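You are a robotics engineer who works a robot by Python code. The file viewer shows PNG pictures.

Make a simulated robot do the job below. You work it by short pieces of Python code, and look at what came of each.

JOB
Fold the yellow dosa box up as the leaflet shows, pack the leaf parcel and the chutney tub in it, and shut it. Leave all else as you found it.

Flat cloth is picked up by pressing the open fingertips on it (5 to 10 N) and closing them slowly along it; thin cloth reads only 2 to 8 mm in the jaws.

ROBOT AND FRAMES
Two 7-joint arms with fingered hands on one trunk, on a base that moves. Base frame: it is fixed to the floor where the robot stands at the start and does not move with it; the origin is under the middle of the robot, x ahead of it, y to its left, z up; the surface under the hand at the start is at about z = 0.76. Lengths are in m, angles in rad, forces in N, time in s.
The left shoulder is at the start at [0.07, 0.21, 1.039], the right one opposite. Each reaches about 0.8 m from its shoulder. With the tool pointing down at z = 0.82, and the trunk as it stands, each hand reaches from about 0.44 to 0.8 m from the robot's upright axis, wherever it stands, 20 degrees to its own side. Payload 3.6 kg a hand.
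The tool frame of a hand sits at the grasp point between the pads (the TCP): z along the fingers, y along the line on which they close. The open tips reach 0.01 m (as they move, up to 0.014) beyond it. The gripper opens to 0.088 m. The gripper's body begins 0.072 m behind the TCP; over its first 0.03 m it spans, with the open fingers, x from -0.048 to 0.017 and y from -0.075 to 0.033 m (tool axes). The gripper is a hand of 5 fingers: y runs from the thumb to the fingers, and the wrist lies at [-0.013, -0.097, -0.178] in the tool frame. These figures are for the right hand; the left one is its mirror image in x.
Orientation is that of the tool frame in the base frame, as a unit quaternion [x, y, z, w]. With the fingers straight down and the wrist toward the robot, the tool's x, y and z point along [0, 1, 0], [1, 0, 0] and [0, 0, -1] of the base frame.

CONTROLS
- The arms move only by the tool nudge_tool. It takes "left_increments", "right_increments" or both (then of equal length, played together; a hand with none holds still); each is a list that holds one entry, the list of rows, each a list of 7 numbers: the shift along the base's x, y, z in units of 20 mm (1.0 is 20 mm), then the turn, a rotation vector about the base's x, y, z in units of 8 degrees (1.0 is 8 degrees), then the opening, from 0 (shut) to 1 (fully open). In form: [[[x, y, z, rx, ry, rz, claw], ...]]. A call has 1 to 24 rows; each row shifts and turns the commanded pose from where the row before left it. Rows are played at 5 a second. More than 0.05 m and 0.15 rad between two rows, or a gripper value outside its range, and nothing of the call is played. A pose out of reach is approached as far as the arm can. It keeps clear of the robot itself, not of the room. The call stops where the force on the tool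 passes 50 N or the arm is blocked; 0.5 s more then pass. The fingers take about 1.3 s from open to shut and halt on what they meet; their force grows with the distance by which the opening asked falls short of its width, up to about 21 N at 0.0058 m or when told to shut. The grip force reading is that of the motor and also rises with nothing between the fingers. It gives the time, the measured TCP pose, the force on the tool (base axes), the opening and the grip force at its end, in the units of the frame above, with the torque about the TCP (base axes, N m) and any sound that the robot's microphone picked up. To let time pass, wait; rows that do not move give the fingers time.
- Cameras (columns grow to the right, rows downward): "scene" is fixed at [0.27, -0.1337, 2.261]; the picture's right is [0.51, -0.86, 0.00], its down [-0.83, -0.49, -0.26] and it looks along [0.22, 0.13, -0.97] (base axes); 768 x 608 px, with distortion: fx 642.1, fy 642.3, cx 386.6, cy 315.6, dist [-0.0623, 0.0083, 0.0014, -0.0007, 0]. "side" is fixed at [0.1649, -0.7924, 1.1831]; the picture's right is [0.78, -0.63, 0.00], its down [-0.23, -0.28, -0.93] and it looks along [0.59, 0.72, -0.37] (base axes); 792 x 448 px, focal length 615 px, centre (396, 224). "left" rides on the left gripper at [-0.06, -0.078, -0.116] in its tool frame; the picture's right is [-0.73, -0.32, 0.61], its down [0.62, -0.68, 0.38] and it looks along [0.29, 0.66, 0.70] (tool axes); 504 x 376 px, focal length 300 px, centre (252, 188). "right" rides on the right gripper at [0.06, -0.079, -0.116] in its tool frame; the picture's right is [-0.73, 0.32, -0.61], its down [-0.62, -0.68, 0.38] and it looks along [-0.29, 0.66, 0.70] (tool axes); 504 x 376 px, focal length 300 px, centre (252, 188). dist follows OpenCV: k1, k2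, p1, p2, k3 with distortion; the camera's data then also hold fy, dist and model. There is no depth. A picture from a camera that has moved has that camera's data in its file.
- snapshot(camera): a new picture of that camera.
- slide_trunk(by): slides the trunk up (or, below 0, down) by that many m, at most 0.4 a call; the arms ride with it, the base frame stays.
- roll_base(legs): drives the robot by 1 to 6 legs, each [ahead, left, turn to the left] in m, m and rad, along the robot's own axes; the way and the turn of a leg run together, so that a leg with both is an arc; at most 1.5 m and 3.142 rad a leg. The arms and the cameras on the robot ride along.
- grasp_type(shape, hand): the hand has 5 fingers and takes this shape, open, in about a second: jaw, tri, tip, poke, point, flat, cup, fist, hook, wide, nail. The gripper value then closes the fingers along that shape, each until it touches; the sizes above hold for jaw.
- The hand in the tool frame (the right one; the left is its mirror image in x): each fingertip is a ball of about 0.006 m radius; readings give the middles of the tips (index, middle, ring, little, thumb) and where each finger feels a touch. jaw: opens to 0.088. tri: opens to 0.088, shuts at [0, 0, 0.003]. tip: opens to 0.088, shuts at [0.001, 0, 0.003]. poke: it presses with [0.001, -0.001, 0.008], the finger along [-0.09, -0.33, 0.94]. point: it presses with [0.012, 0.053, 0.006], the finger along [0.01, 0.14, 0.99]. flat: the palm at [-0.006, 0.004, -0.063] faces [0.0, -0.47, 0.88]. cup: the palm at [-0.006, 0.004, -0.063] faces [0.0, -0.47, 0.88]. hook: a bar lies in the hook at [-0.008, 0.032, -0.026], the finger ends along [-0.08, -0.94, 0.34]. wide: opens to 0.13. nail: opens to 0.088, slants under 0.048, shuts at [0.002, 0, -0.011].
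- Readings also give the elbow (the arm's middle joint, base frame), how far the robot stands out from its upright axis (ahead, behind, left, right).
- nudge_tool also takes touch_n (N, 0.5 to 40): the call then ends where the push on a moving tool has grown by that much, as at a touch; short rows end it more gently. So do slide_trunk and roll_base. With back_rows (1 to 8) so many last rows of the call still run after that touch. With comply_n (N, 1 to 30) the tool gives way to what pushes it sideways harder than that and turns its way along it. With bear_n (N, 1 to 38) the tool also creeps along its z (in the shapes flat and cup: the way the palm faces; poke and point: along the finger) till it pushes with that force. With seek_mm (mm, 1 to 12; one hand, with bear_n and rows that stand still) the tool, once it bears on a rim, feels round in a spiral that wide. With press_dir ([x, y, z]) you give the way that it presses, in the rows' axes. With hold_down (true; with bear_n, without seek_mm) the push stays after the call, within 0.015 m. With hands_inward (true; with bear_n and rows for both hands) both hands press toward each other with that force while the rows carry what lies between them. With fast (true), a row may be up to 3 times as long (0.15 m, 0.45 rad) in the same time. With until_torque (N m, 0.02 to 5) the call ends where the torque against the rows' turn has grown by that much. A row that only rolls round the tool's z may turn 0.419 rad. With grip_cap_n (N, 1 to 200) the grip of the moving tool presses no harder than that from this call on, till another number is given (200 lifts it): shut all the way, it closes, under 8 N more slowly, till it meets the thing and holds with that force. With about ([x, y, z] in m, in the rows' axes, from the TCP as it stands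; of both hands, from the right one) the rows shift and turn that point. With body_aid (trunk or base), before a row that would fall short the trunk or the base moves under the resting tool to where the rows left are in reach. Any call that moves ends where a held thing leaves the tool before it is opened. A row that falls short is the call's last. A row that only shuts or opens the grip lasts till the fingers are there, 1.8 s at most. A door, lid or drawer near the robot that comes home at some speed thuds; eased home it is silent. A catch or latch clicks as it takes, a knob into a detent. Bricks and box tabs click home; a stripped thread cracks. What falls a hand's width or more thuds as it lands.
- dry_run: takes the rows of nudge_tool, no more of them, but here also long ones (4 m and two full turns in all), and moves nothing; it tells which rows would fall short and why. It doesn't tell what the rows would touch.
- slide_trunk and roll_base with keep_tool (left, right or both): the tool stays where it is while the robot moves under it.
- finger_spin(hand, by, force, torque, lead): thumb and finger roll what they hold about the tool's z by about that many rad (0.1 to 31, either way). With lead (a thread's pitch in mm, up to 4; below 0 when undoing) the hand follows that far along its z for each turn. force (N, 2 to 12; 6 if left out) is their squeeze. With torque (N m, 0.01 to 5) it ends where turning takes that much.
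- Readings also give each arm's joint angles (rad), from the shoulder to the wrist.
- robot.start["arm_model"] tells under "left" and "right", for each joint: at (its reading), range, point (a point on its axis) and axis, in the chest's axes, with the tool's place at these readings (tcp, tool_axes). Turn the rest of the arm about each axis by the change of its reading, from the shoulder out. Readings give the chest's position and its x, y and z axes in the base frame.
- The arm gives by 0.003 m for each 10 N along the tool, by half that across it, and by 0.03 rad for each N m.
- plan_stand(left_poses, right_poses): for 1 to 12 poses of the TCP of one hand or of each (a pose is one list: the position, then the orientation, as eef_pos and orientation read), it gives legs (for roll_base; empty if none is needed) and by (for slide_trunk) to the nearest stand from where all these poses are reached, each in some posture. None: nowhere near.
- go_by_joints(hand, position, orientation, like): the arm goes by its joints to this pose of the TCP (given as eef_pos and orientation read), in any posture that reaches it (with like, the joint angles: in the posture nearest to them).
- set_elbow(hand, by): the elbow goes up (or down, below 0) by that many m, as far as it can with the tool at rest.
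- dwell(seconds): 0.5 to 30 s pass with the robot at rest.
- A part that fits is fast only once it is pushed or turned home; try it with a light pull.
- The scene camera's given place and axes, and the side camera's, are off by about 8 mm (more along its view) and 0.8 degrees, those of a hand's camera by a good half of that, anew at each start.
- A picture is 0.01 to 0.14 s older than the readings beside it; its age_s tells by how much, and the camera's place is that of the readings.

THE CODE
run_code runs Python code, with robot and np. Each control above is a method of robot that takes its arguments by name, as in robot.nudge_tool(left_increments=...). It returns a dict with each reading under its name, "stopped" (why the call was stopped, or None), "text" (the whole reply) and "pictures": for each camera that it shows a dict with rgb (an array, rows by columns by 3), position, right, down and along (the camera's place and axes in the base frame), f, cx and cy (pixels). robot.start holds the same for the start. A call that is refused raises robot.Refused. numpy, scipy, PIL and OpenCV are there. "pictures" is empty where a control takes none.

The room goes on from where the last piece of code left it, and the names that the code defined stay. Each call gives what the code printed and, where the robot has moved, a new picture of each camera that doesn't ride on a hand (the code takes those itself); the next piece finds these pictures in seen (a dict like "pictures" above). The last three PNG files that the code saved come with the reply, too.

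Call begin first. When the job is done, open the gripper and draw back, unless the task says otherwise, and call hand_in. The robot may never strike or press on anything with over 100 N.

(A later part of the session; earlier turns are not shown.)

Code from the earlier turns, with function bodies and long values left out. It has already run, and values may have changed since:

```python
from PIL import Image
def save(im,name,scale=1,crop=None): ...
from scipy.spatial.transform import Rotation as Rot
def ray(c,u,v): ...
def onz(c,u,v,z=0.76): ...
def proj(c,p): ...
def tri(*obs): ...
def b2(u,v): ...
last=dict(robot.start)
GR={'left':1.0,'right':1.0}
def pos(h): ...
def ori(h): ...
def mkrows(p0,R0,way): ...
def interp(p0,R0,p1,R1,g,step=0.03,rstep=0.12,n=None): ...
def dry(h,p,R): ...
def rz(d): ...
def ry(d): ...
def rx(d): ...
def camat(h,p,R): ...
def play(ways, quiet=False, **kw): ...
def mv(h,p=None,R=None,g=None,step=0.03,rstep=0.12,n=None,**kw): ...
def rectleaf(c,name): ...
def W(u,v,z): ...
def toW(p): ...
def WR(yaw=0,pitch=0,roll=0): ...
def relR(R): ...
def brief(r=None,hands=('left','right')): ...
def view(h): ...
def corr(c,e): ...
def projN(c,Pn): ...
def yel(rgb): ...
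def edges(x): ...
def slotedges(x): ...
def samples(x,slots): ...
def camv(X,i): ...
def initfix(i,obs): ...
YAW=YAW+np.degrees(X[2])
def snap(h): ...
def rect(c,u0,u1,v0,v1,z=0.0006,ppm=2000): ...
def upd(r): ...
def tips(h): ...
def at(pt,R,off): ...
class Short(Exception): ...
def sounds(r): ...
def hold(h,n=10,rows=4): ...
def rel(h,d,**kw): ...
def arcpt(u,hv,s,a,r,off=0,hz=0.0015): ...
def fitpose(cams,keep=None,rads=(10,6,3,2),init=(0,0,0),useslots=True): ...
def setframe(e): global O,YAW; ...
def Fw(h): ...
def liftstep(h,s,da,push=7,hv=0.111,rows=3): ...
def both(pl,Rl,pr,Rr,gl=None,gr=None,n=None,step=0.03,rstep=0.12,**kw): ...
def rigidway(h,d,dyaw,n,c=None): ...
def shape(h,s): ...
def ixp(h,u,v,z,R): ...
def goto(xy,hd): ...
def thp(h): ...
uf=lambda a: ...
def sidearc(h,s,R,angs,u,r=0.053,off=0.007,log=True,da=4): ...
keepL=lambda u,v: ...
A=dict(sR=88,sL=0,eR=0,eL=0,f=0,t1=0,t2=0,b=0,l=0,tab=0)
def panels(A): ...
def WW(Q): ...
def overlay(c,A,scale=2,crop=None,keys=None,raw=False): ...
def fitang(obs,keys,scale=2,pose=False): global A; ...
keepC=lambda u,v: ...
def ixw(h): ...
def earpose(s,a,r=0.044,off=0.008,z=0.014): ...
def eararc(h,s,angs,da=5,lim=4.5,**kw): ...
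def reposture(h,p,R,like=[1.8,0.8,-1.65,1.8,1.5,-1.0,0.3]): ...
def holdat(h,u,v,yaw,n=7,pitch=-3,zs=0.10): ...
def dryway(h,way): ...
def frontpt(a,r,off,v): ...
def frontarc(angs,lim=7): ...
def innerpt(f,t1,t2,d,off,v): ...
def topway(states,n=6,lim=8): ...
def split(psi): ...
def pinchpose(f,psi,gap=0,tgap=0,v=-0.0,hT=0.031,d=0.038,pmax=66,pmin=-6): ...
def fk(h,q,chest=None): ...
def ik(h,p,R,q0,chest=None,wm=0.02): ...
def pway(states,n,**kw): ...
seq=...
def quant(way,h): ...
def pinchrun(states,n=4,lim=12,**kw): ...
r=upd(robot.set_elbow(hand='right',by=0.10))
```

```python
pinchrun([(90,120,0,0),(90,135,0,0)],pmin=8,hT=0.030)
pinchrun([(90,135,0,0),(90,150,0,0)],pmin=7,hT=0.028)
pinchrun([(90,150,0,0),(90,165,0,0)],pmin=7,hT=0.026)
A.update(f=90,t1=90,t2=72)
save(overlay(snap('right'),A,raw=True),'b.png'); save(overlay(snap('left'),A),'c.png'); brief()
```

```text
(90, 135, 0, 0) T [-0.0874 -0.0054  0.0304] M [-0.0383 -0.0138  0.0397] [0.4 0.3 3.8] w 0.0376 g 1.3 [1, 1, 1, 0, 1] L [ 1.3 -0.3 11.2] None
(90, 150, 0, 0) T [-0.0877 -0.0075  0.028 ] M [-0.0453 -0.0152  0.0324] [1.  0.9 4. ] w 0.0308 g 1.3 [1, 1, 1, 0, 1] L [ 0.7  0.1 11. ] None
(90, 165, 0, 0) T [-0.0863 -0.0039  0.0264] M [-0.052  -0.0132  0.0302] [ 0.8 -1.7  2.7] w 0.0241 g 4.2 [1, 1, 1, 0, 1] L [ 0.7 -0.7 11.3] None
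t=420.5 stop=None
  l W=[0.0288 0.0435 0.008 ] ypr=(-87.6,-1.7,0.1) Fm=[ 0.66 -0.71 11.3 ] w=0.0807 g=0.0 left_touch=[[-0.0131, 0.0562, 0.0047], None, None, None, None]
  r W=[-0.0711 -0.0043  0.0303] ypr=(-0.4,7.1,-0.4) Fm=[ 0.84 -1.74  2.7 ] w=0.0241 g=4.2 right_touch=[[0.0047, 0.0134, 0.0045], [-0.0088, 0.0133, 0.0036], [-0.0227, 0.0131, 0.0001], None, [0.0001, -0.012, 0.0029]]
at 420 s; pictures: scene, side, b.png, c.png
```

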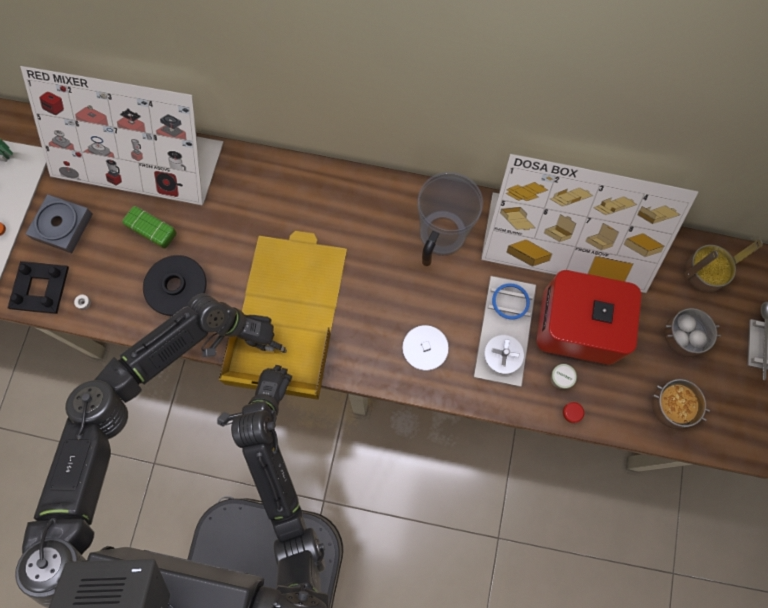

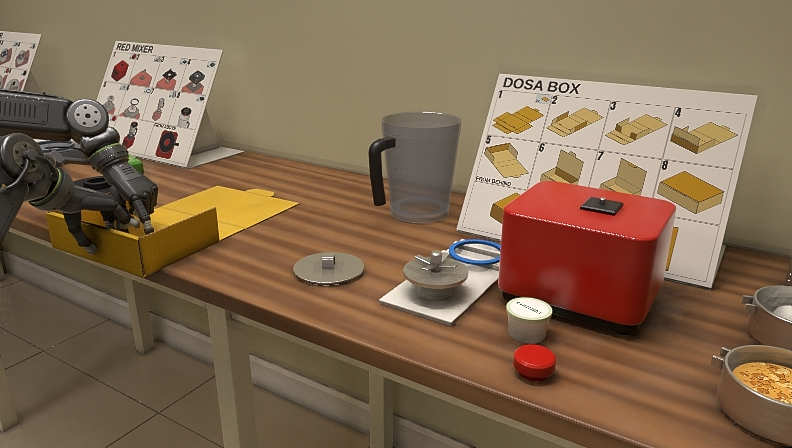

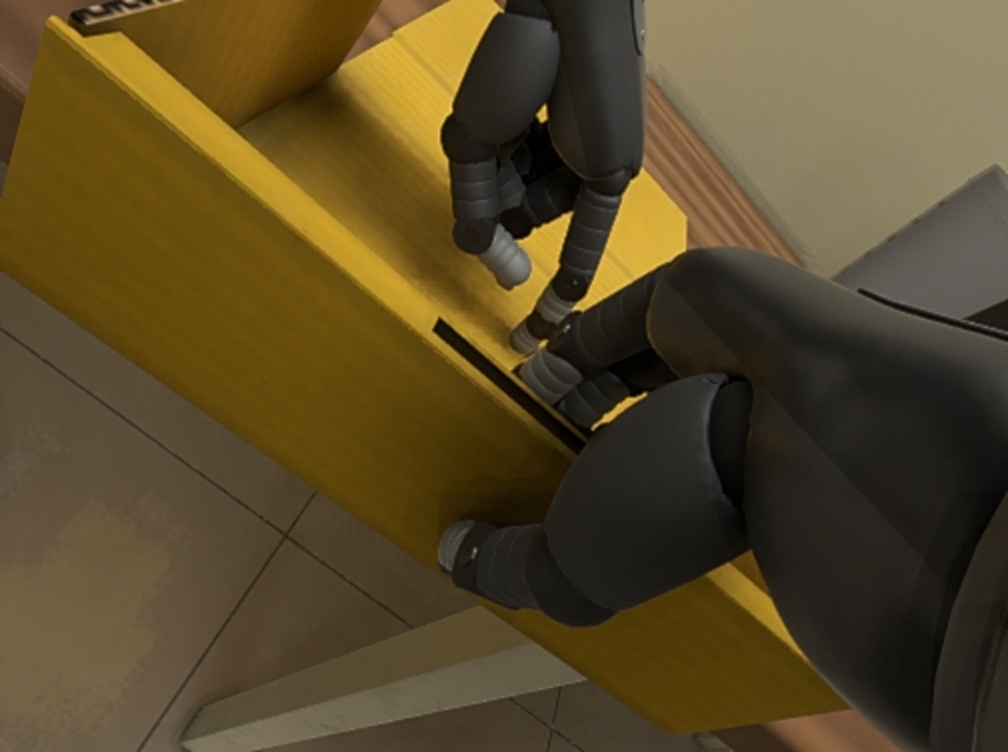

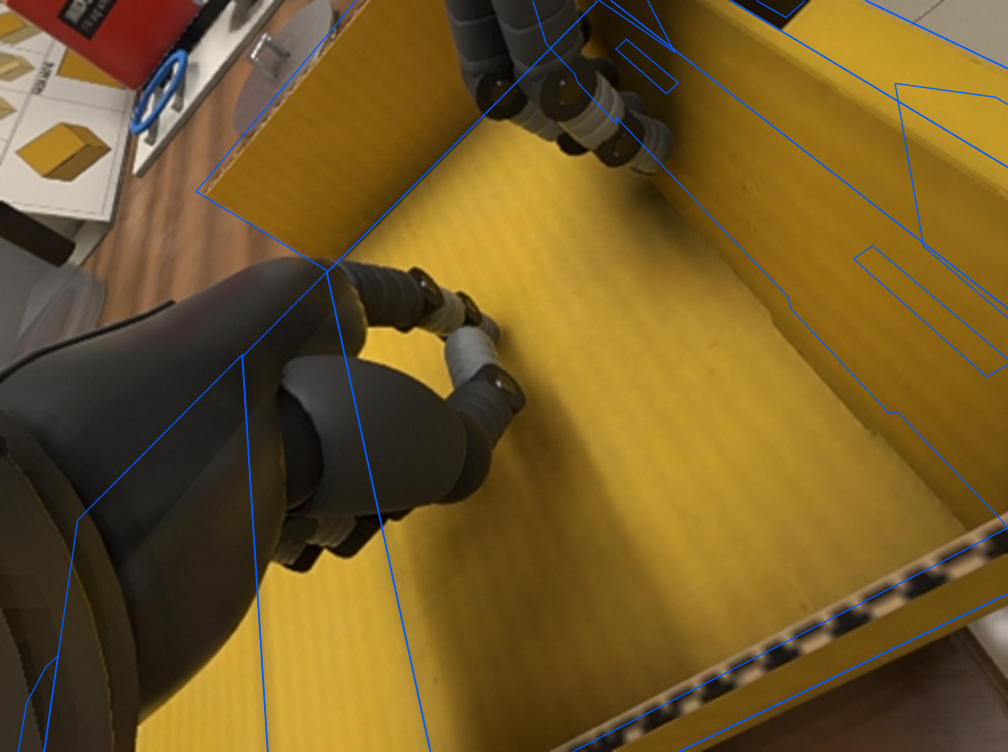

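```python
def pinchto(w,uT=-0.0872,zT=0.025,v=-0.005,pit=7):
    R=WR(0,pit); p=at(W(uT,v,zT),R,[0,-(w+0.0125)/2,0.002])
    rr=mv('right',p,R,g=w/0.088,n=5,quiet=True); rr2=mv('right',n=3,quiet=True)
    t=tips('right');print(w,'T',t[4],'M',t[1],Fw('right').round(1),'w %.4f g %.1f'%(last['right_grip_width'],last['right_grip_force']),'L',Fw('left').round(1),rr['stopped'])
    return rr['text']+rr2['text']
print(GR['right']*0.088)
ims=[]
for w in (0.0165,0.013,0.0095):
    tx=pinchto(w); ims.append(overlay(snap('left'),A,2,(252,0,504,280),keys=['slotL','slotR']))
Image.fromarray(np.hstack(ims)).save('a.png')
print(tx[-700:])
```

```text
0.023068937530445022
0.0165 T [-0.0878 -0.0037  0.0262] M [-0.0567 -0.0136  0.03  ] [0.6 0.6 5.9] w 0.0200 g 13.1 L [ 0.9 -0.3 10.9] None
0.013 T [-0.0871 -0.0042  0.0261] M [-0.0574 -0.0136  0.0299] [1.2 1.  7.9] w 0.0183 g 18.3 L [ 1.  -0.8 11. ] None
0.0095 T [-0.0861 -0.0067  0.027 ] M [-0.0576 -0.0148  0.0304] [ 8.4  2.1 11.4] w 0.0169 g 21.3 L [ 0.2 -0.2 11.3] None
38], [-0.0089, 0.0171, 0.0019], [-0.0233, 0.0171, -0.0013], [-0.0353, 0.0136, -0.0097], [-0.0006, -0.0115, 0.0017]]
right_touch: [[0.0048, 0.014, 0.005], [-0.0092, 0.014, 0.0041], [-0.0225, 0.0131, -0.0001], [-0.0348, 0.0109, -0.0104], [0.0001, -0.0095, 0.002]]
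right_joint angles: [0.197, -0.091, -0.534, 1.895, -0.323, -1.415, 0.433]
right_elbow: [0.0975, -0.0533, 0.8297]
right joints allow a turn about the tool's z of: [0.0, -3.142]
trunk travel left (down, up): [-0.659, 0.281]
robot x, y, heading: [-0.0998, 0.0556, 0.324]
stands out: [0.656, 0.267, 0.341, 0.267]
chest position: [-0.101, 0.0564, 1.1225]
chest axes: [[0.9481, 0.318, -0.0015], [-0.318, 0.9481, -0.0009], [0.0011, 0.0014, 1.0]]
at 428 s; pictures: scene, side, a.png
```

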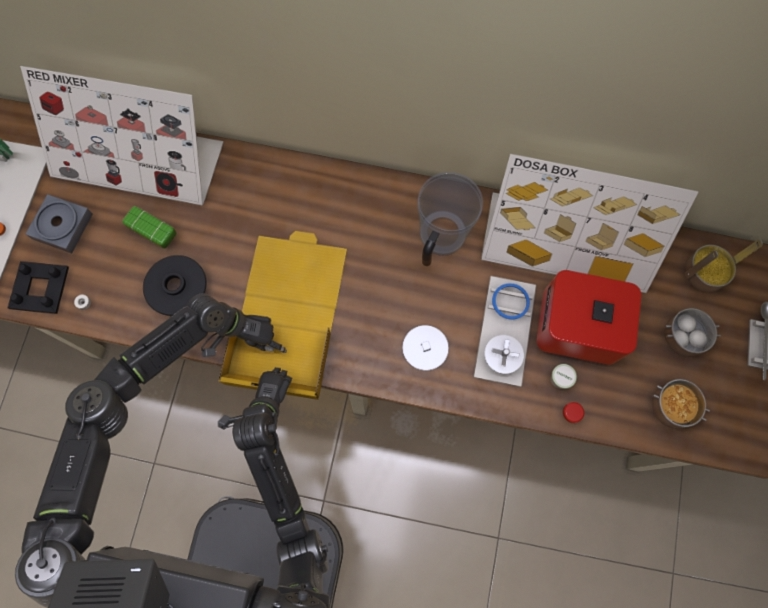

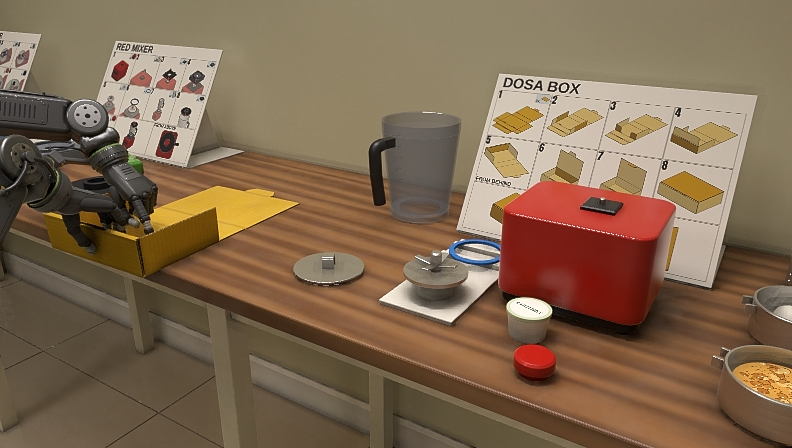

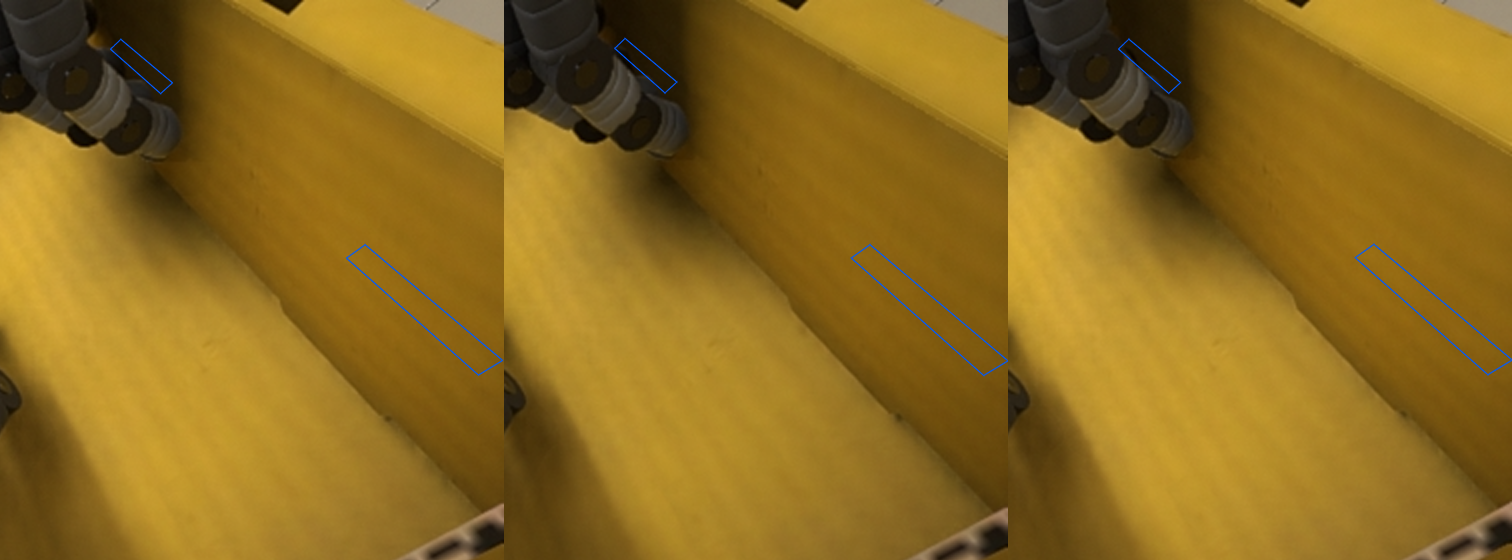

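```python
def st(tag=''):
    t=tips('right');print(tag,'T',t[4],'M',t[1],Fw('right').round(1),'w %.4f g %.1f'%(last['right_grip_width'],last['right_grip_force']),'L',Fw('left').round(1),last['stopped'])
ims=[]
def nud(h,d=(0,0,0),dp=0,g=None,n=4,**kw):
    p=pos(h)+rz(YAW).apply(d); R=Rot.from_rotvec(rz(YAW).apply([0,-np.radians(dp),0]))*ori(h)
    w=interp(pos(h),ori(h),p,R,GR[h] if g is None else g,n=n); return play({h:w+[w[-1]]*3},quiet=True,**kw)
for d,dp in [((0.001,0,0.0025),3),((0.0,0,0.0015),4),((0.0,0,0.001),4)]:
    nud('right',d,dp); st(); ims.append(overlay(snap('left'),A,2,(252,0,504,280),keys=['slotL','slotR']))
    if last['right_grip_width']<0.0125: break
Image.fromarray(np.hstack(ims)).save('a.png')
```

```text
T [-0.0877 -0.0058  0.0257] M [-0.0574 -0.0147  0.0303] [4.1 1.8 4.7] w 0.0170 g 20.9 L [-0.5 -0.8 11.3] None
 T [-0.087  -0.0046  0.0233] M [-0.0583 -0.0133  0.0299] [4.1 3.  2.4] w 0.0169 g 20.7 L [-0.8 -0.7 11.1] None
 T [-0.0884 -0.0055  0.0228] M [-0.0631 -0.0147  0.0307] [ 0.1  2.6 -0. ] w 0.0170 g 21.0 L [-0.6 -1.2 10.8] None
at 433 s; pictures: scene, side, a.png
```

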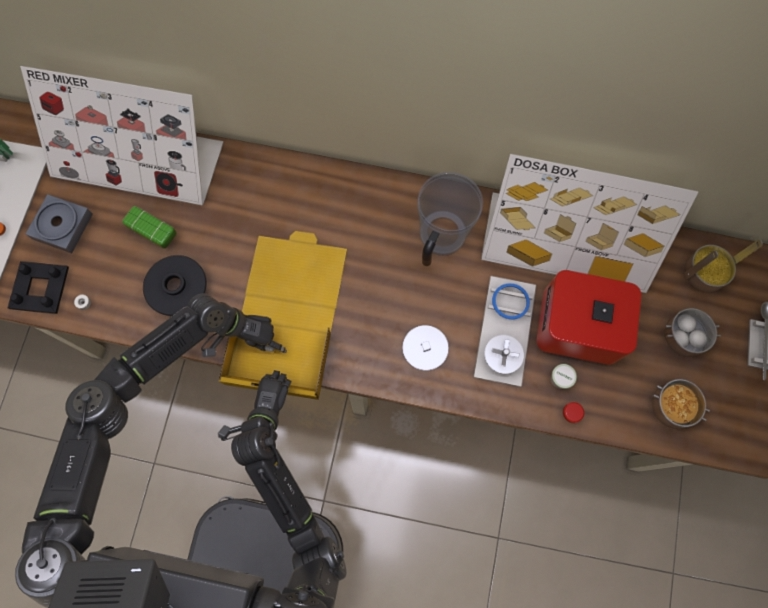

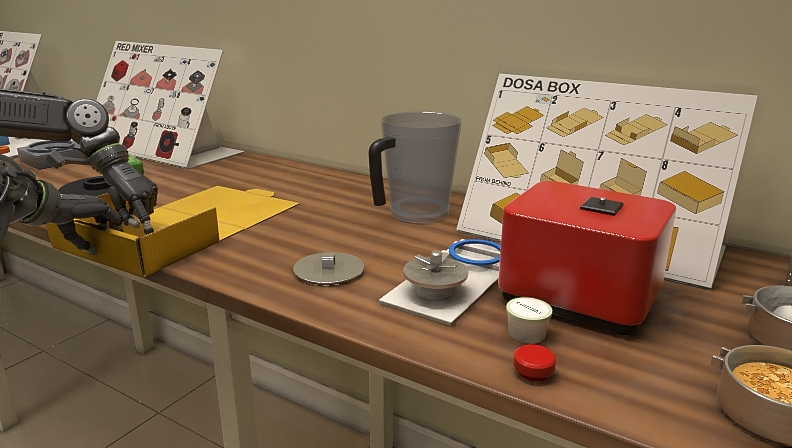

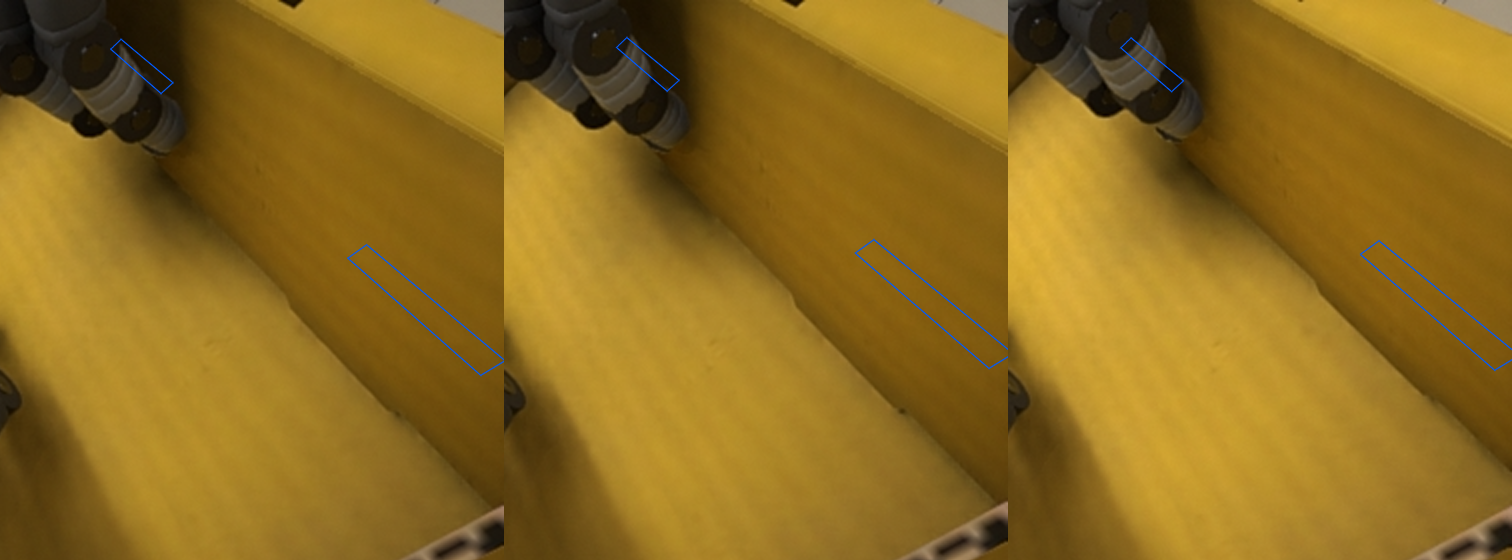

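```python
ims=[]
for d,dp in [((0.0,0.001,0.0015),2),((0.0,0,0.0012),1),((0.0,0,0.0012),1)]:
    nud('right',d,dp); st(); ims.append(overlay(snap('left'),A,2,(252,0,504,280),keys=['slotL','slotR']))
    if 'click' in last['text'] or Fw('right')[2]<-5: break
Image.fromarray(np.hstack(ims)).save('a.png'); brief()
```

```text
T [-0.0883 -0.0059  0.0232] M [-0.0633 -0.015   0.0327] [-1.8  0.8  0.1] w 0.0166 g 20.6 L [-0.  -1.5 11.8] None
 T [-0.0869 -0.0037  0.0251] M [-0.0637 -0.0115  0.0332] [-2.4  0.5  0.1] w 0.0150 g 20.2 L [ 0.2 -0.9 11.5] None
 T [-0.0863 -0.0052  0.0258] M [-0.0643 -0.0132  0.0342] [ 0.2  2.3 -0. ] w 0.0149 g 19.7 L [-0.1 -1.  10.2] None
t=437.5 stop=None
  l W=[0.0298 0.0444 0.0092] ypr=(-87.7,-1.7,0.1) Fm=[-0.05 -1.03 10.15] w=0.0807 g=0.1 left_touch=[[-0.0127, 0.0558, 0.0039], None, None, None, None]
  r W=[-0.076  -0.0048  0.0315] ypr=(0.2,21.0,-0.1) Fm=[ 0.18  2.33 -0.04] w=0.0149 g=19.7 right_touch=[[0.0046, 0.0092, 0.0018], [-0.0082, 0.0093, 0.001], [-0.0234, 0.0091, -0.0011], [-0.0341, 0.0114, -0.0108], [-0.0001, -0.0091, 0.0027]]
at 438 s; pictures: scene, side, a.png
```

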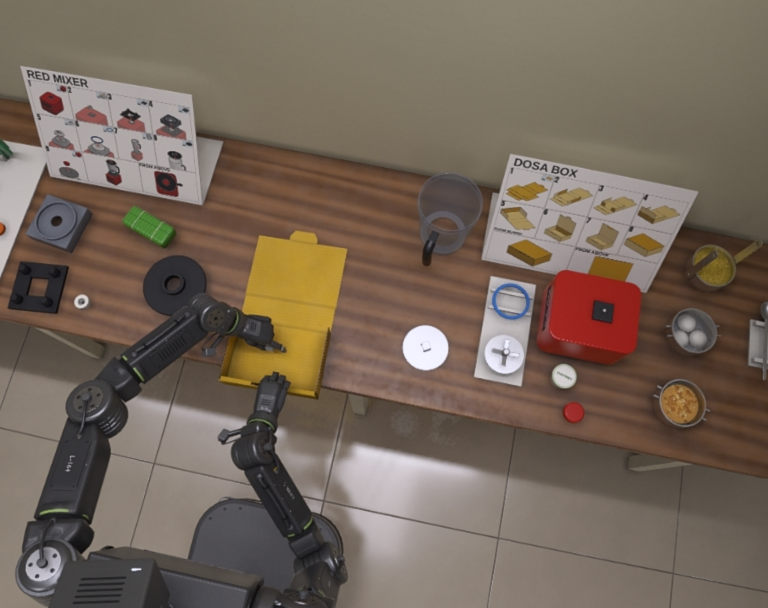

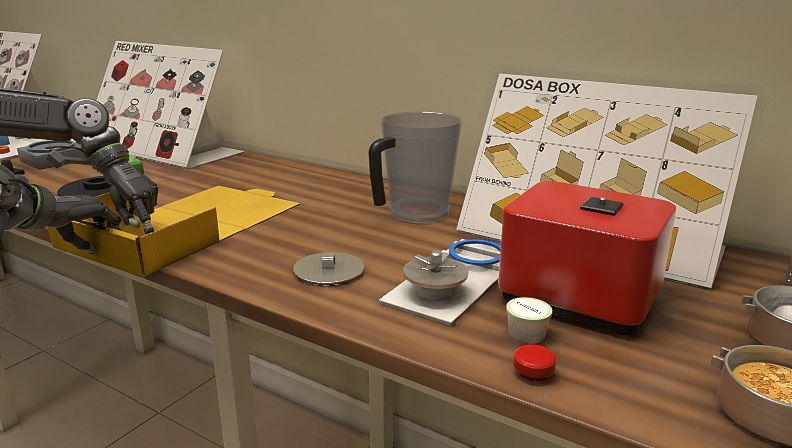

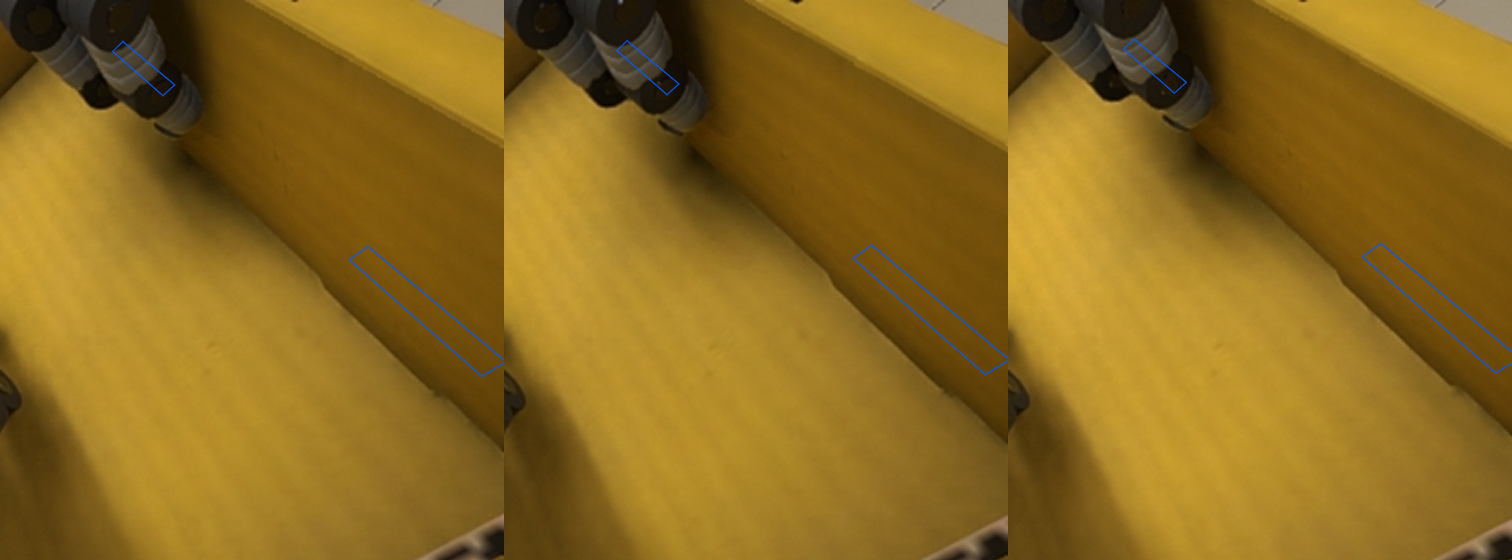

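```python
ims=[]
for d,dp in [((0.0,0.001,0.0005),1),((0.0,0.001,0.001),2),((0.0,0,0.001),2)]:
    nud('right',d,dp,g=0.0); st(); ims.append(overlay(snap('left'),A,2,(252,0,504,280),keys=['slotL','slotR']))
    if 'click' in last['text'] or Fw('right')[2]<-5: break
Image.fromarray(np.hstack(ims)).save('a.png'); brief()
```

```text
T [-0.0868 -0.0037  0.027 ] M [-0.0652 -0.0118  0.0359] [ 0.2 -0.1 -0.5] w 0.0147 g 21.1 L [ 0.3  0.9 10.8] None
 T [-0.0866 -0.0024  0.0278] M [-0.0653 -0.0107  0.0373] [-0.1 -0.1 -0.7] w 0.0143 g 20.8 L [ 0.1  1.3 12.1] None
 T [-0.0864 -0.0029  0.0293] M [-0.0666 -0.0105  0.0399] [ 0.7  1.7 -1. ] w 0.0143 g 20.9 L [-0.7 -0.2 11.3] None
t=443.7 stop=None
  l W=[0.0296 0.0437 0.0107] ypr=(-87.8,-1.6,-0.0) Fm=[-0.67 -0.22 11.31] w=0.0002 g=0.0 left_touch=[[-0.0153, 0.0575, 0.0039], None, None, None, None]
  r W=[-0.0769 -0.0027  0.0359] ypr=(0.2,25.7,0.3) Fm=[ 0.66  1.72 -0.99] w=0.0143 g=20.9 right_touch=[[0.0044, 0.0082, 0.0012], [-0.008, 0.0081, 0.0002], [-0.0217, 0.0084, -0.0021], [-0.0353, 0.0124, -0.0122], [-0.0001, -0.0091, 0.0031]]
at 444 s; pictures: scene, side, a.png
```

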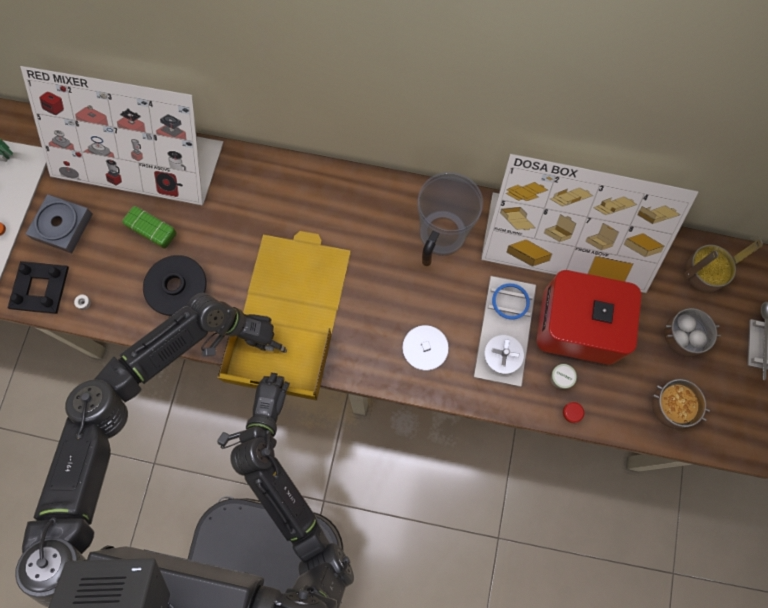

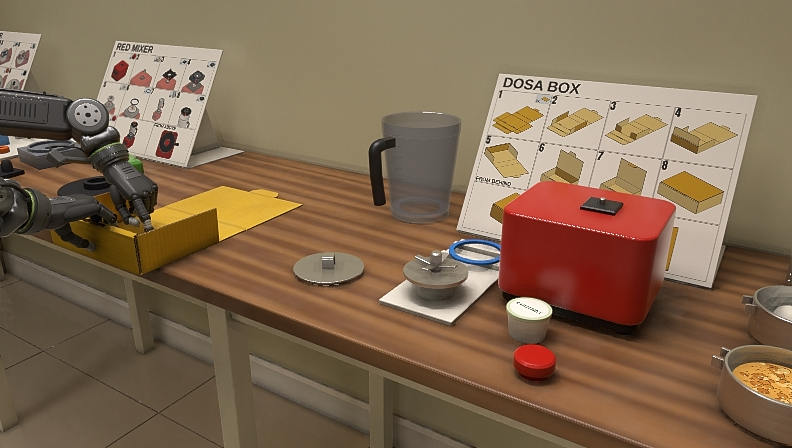

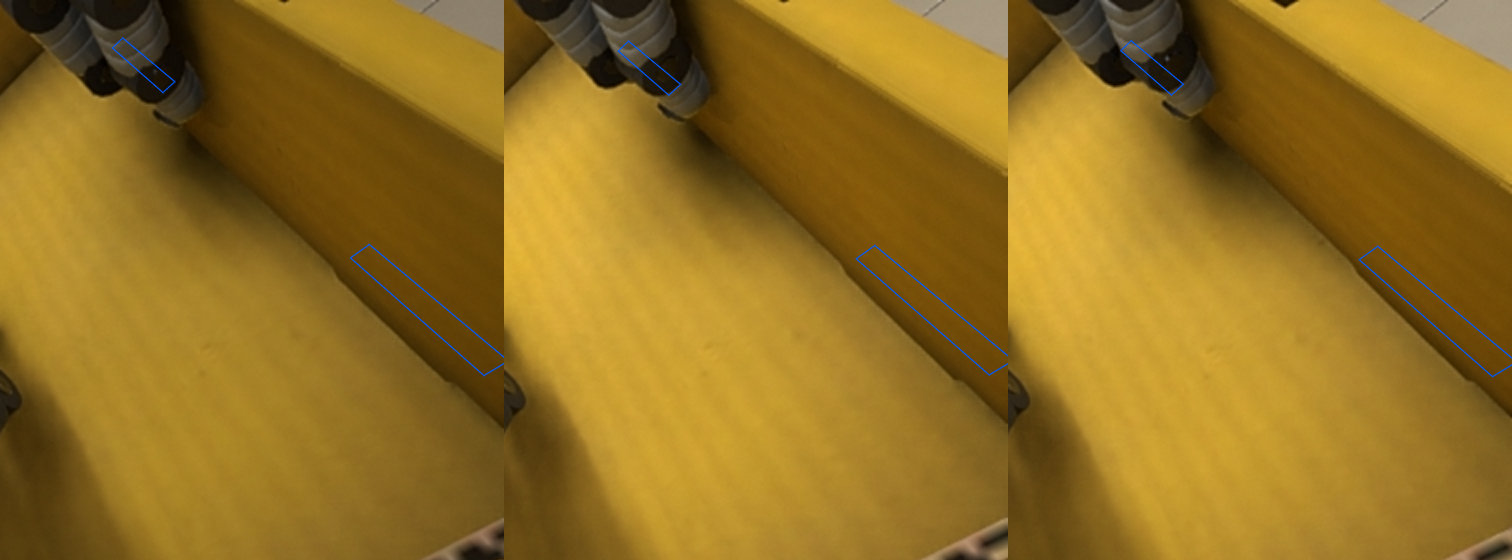

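```python
nud('right',(0,-0.001,-0.004),-2); st()
def pinchto(w,uT=-0.0872,zT=0.025,v=-0.005,pit=7,n=5,g=None):
    R=WR(0,pit); p=at(W(uT,v,zT),R,[0,-(w+0.0125)/2,0.002])
    way=interp(pos('right'),ori('right'),p,R,w/0.088 if g is None else g,n=n)
    rr=play({'right':way+[way[-1]]*3},quiet=True)
    if rr['stopped'] and 'held thing' in rr['stopped']:
        way=interp(pos('right'),ori('right'),p,R,w/0.088 if g is None else g,n=3); rr=play({'right':way+[way[-1]]*3},quiet=True)
    st(w)
pinchto(0.022,zT=0.024,pit=18)
e=fitpose([snap('scene')],keep=lambda u,v:u>0.085,rads=(6,4,3,2)); setframe(e)
A.update(t1=80,t2=94)
save(overlay(snap('left'),A),'a.png');save(overlay(snap('right'),A),'b.png')
```

```text
T [-0.0845 -0.0037  0.0247] M [-0.0683 -0.013   0.0335] [0.2 3.1 0. ] w 0.0108 g 21.3 L [ 0.1 -2.5  9.6] None
0.022 T [-0.088  -0.004   0.0267] M [-0.0588 -0.0116  0.0377] [-1.   0.   0.1] w 0.0213 g 0.1 L [ 1.3 -2.6 11.3] None
fit [ 0.0014 -0.0007] -1.7418341856272543 [34] med 0.05
frame [0.4442 0.235  0.76  ] 19.24023624758554
at 448 s; pictures: scene, side, a.png, b.png
```

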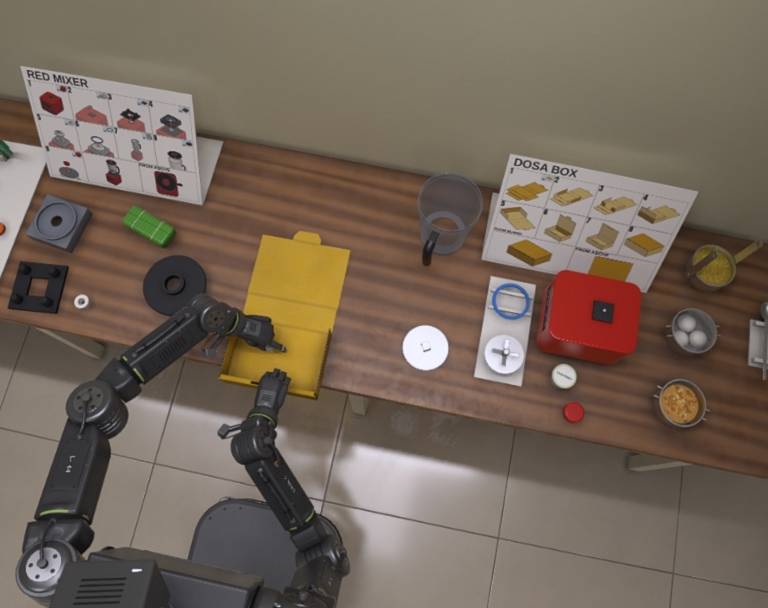

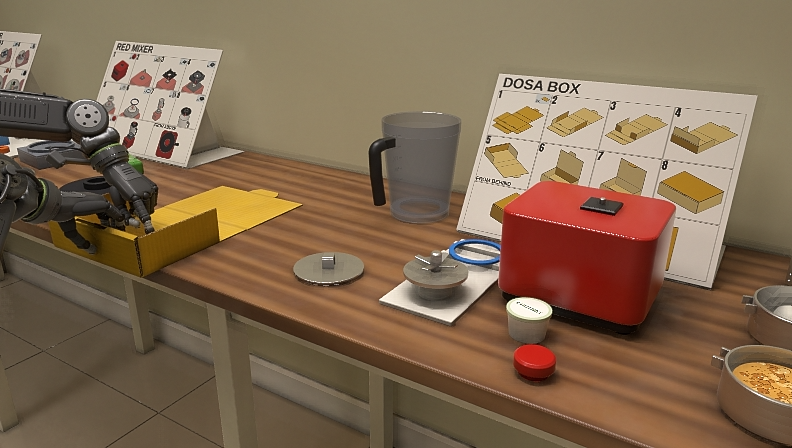

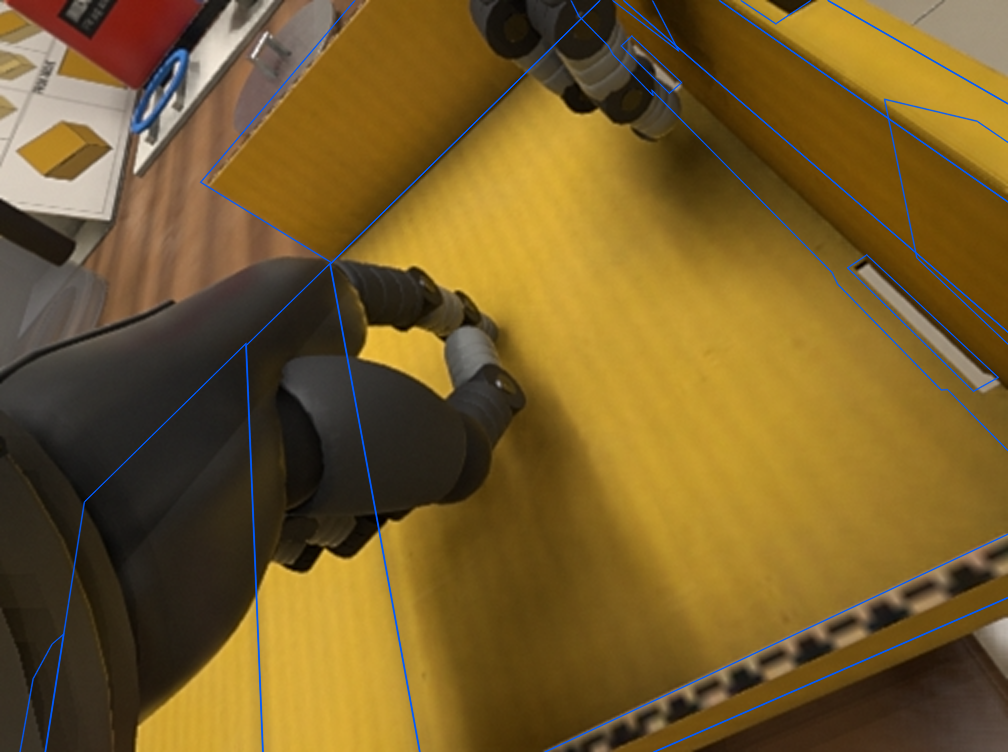

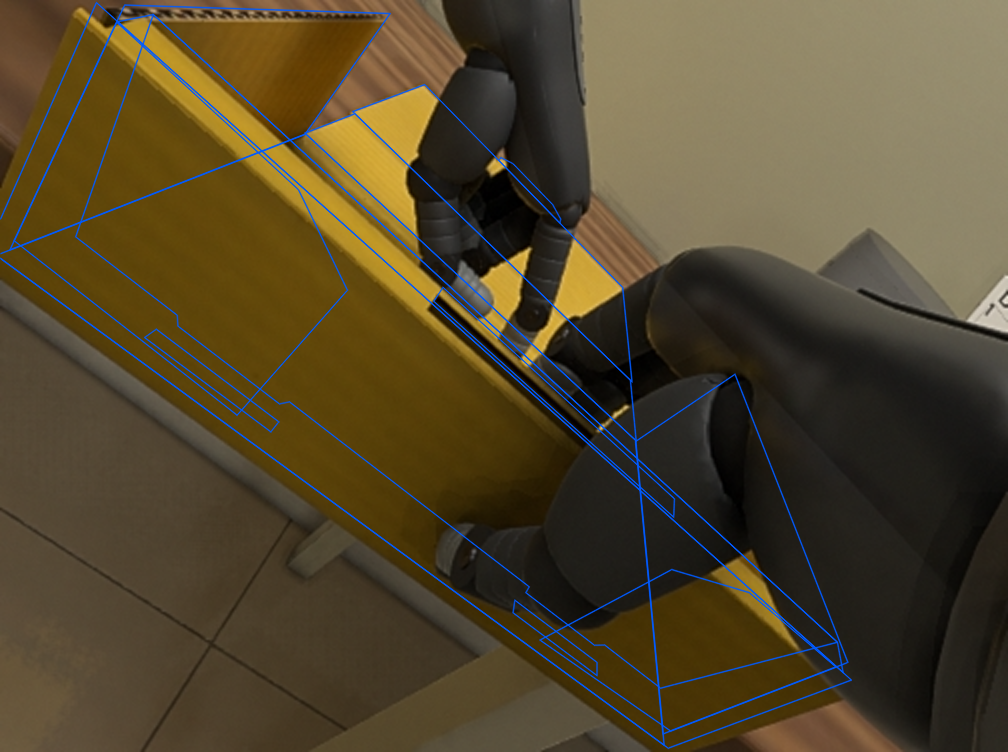

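```python
cl=snap('left'); 
im=cl['rgb'][90:220,400:504].astype(float); im=np.clip((im/255)**0.7*255*1.1,0,255).astype(np.uint8); save(im,'a.png',8)
for (u,v) in [(853,267),(863,262),(868,266),(985,390),(992,384),(830,222),(1004,385),(720,122)]: print(toW(onz(cl,(u+.5)/2-.5,(v+.5)/2-.5,0.7606)))
print(last['text'])
```

```text
[-0.0703  0.044   0.0006]
[-0.0723  0.0444  0.0006]
[-0.0725  0.0459  0.0006]
[-0.0709  0.0806  0.0006]
[-0.0724  0.0803  0.0006]
[-0.0737  0.0307  0.0006]
[-0.0736  0.0815  0.0006]
[-0.0732 -0.0185  0.0006]
time_s: 447.6
left_eef_pos: [0.4534, 0.2866, 0.769]
left_orientation: [0.979, 0.205, -0.002, -0.015]
left_force: [3.0, -1.8, 11.4]
left_mean force: [2.17, -2.0, 11.32]
left_still pressing with: 11
left_torque: [-0.61, -0.14, 0.14]
left_grip_width: 0.0808
left_grip_force: 0.0
left_shape: point
left_fingertips: [[-0.0109, 0.0532, -0.0003], [0.0075, -0.0063, -0.0481], [0.0214, -0.0081, -0.0529], [0.0306, -0.0082, -0.0557], [-0.0143, 0.0258, -0.0231]]
left_touch: [[-0.0127, 0.0575, 0.0051], -, -, -, -]
left_joint angles: [1.196, 0.288, -1.424, 0.876, 1.82, -1.023, -1.101]
left_elbow: [0.1476, 0.4241, 1.0169]
right_eef_pos: [0.3758, 0.2059, 0.7939]
right_orientation: [0.561, 0.813, 0.129, 0.092]
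right_force: [-0.4, -1.4, 0.0]
right_mean force: [-0.97, -0.33, 0.08]
right_torque: [0.0, 0.02, -0.02]
right_grip_width: 0.0213
right_grip_force: 0.1
right_shape: jaw
right_fingertips: [[0.0052, 0.0149, 0.0034], [-0.0081, 0.0145, 0.0008], [-0.024, 0.0146, -0.0008], [-0.0344, 0.0172, -0.0105], [-0.0006, -0.0167, 0.0021]]
right_touch: [-, -, -, -, [0.0004, -0.0119, 0.004]]
right_joint angles: [0.197, 0.063, -0.684, 1.936, -0.412, -1.274, 0.658]
right_elbow: [0.1068, -0.0966, 0.8221]
right joints allow a turn about the tool's z of: [0.349, -4.538]
trunk travel left (down, up): [-0.659, 0.281]
robot x, y, heading: [-0.0998, 0.0556, 0.324]
stands out: [0.656, 0.267, 0.34, 0.281]
chest position: [-0.1004, 0.0545, 1.1231]
chest axes: [[0.9481, 0.318, -0.0014], [-0.318, 0.9481, 0.0001], [0.0013, 0.0004, 1.0]]
at 448 s; pictures: a.png
```

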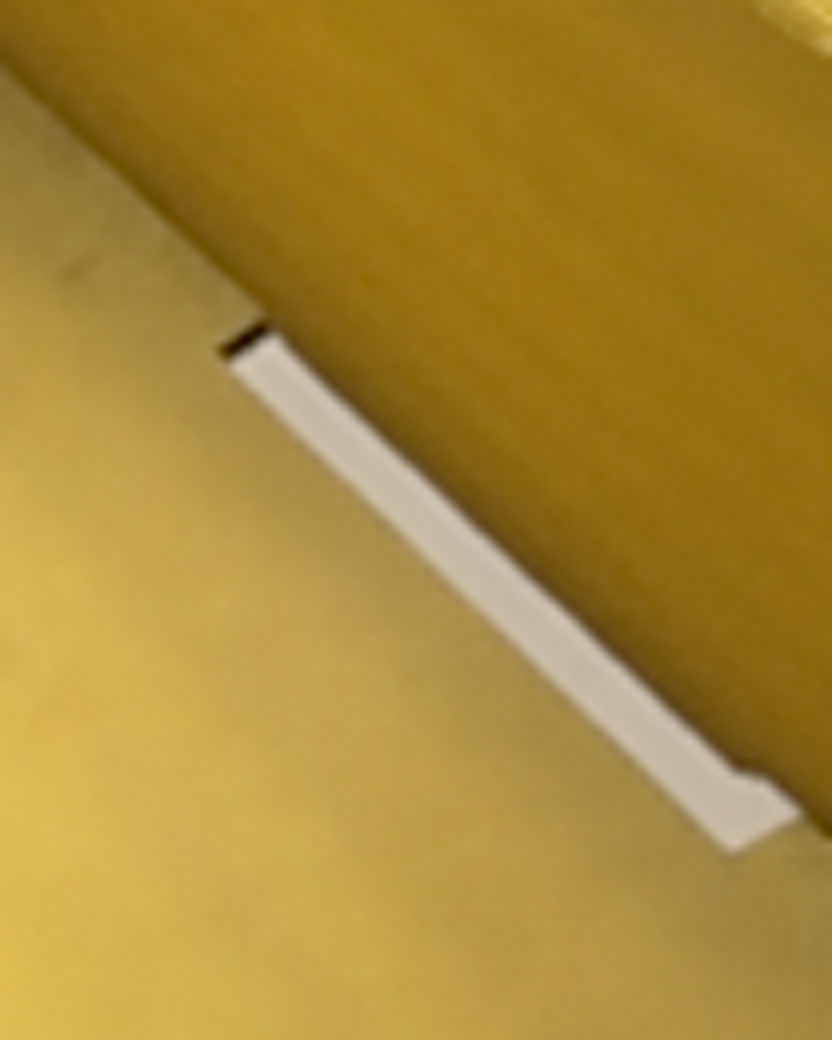

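```python
pinchto(0.030,uT=-0.093,zT=0.026,pit=15); print(last.get('right_touch'))
c1=snap('left')
pinchto(0.045,uT=-0.103,zT=0.028,pit=15); print(last.get('right_touch'))
c2=snap('left')
Image.fromarray(np.hstack([overlay(c,A,3,(330,0,504,230),raw=True) for c in (cl,c1,c2)])).save('a.png')
A.update(f=90,t1=90,t2=90)
save(overlay(snap('side'),A,6,(20,170,230,300),keys=['f','sR']),'b.png')
```

```text
0.03 T [-0.0918 -0.007   0.0231] M [-0.0497 -0.0151  0.0335] [ 0.2 -0.1 -0. ] w 0.0302 g 0.0 L [ 1.7 -2.8 11.2] None
None
0.045 T [-0.1042 -0.0046  0.0301] M [-0.0481 -0.0136  0.0439] [-0.2  0.3  0.1] w 0.0450 g 0.0 L [ 1.8 -3.  10.9] None
None
at 452 s; pictures: scene, side, a.png, b.png
```

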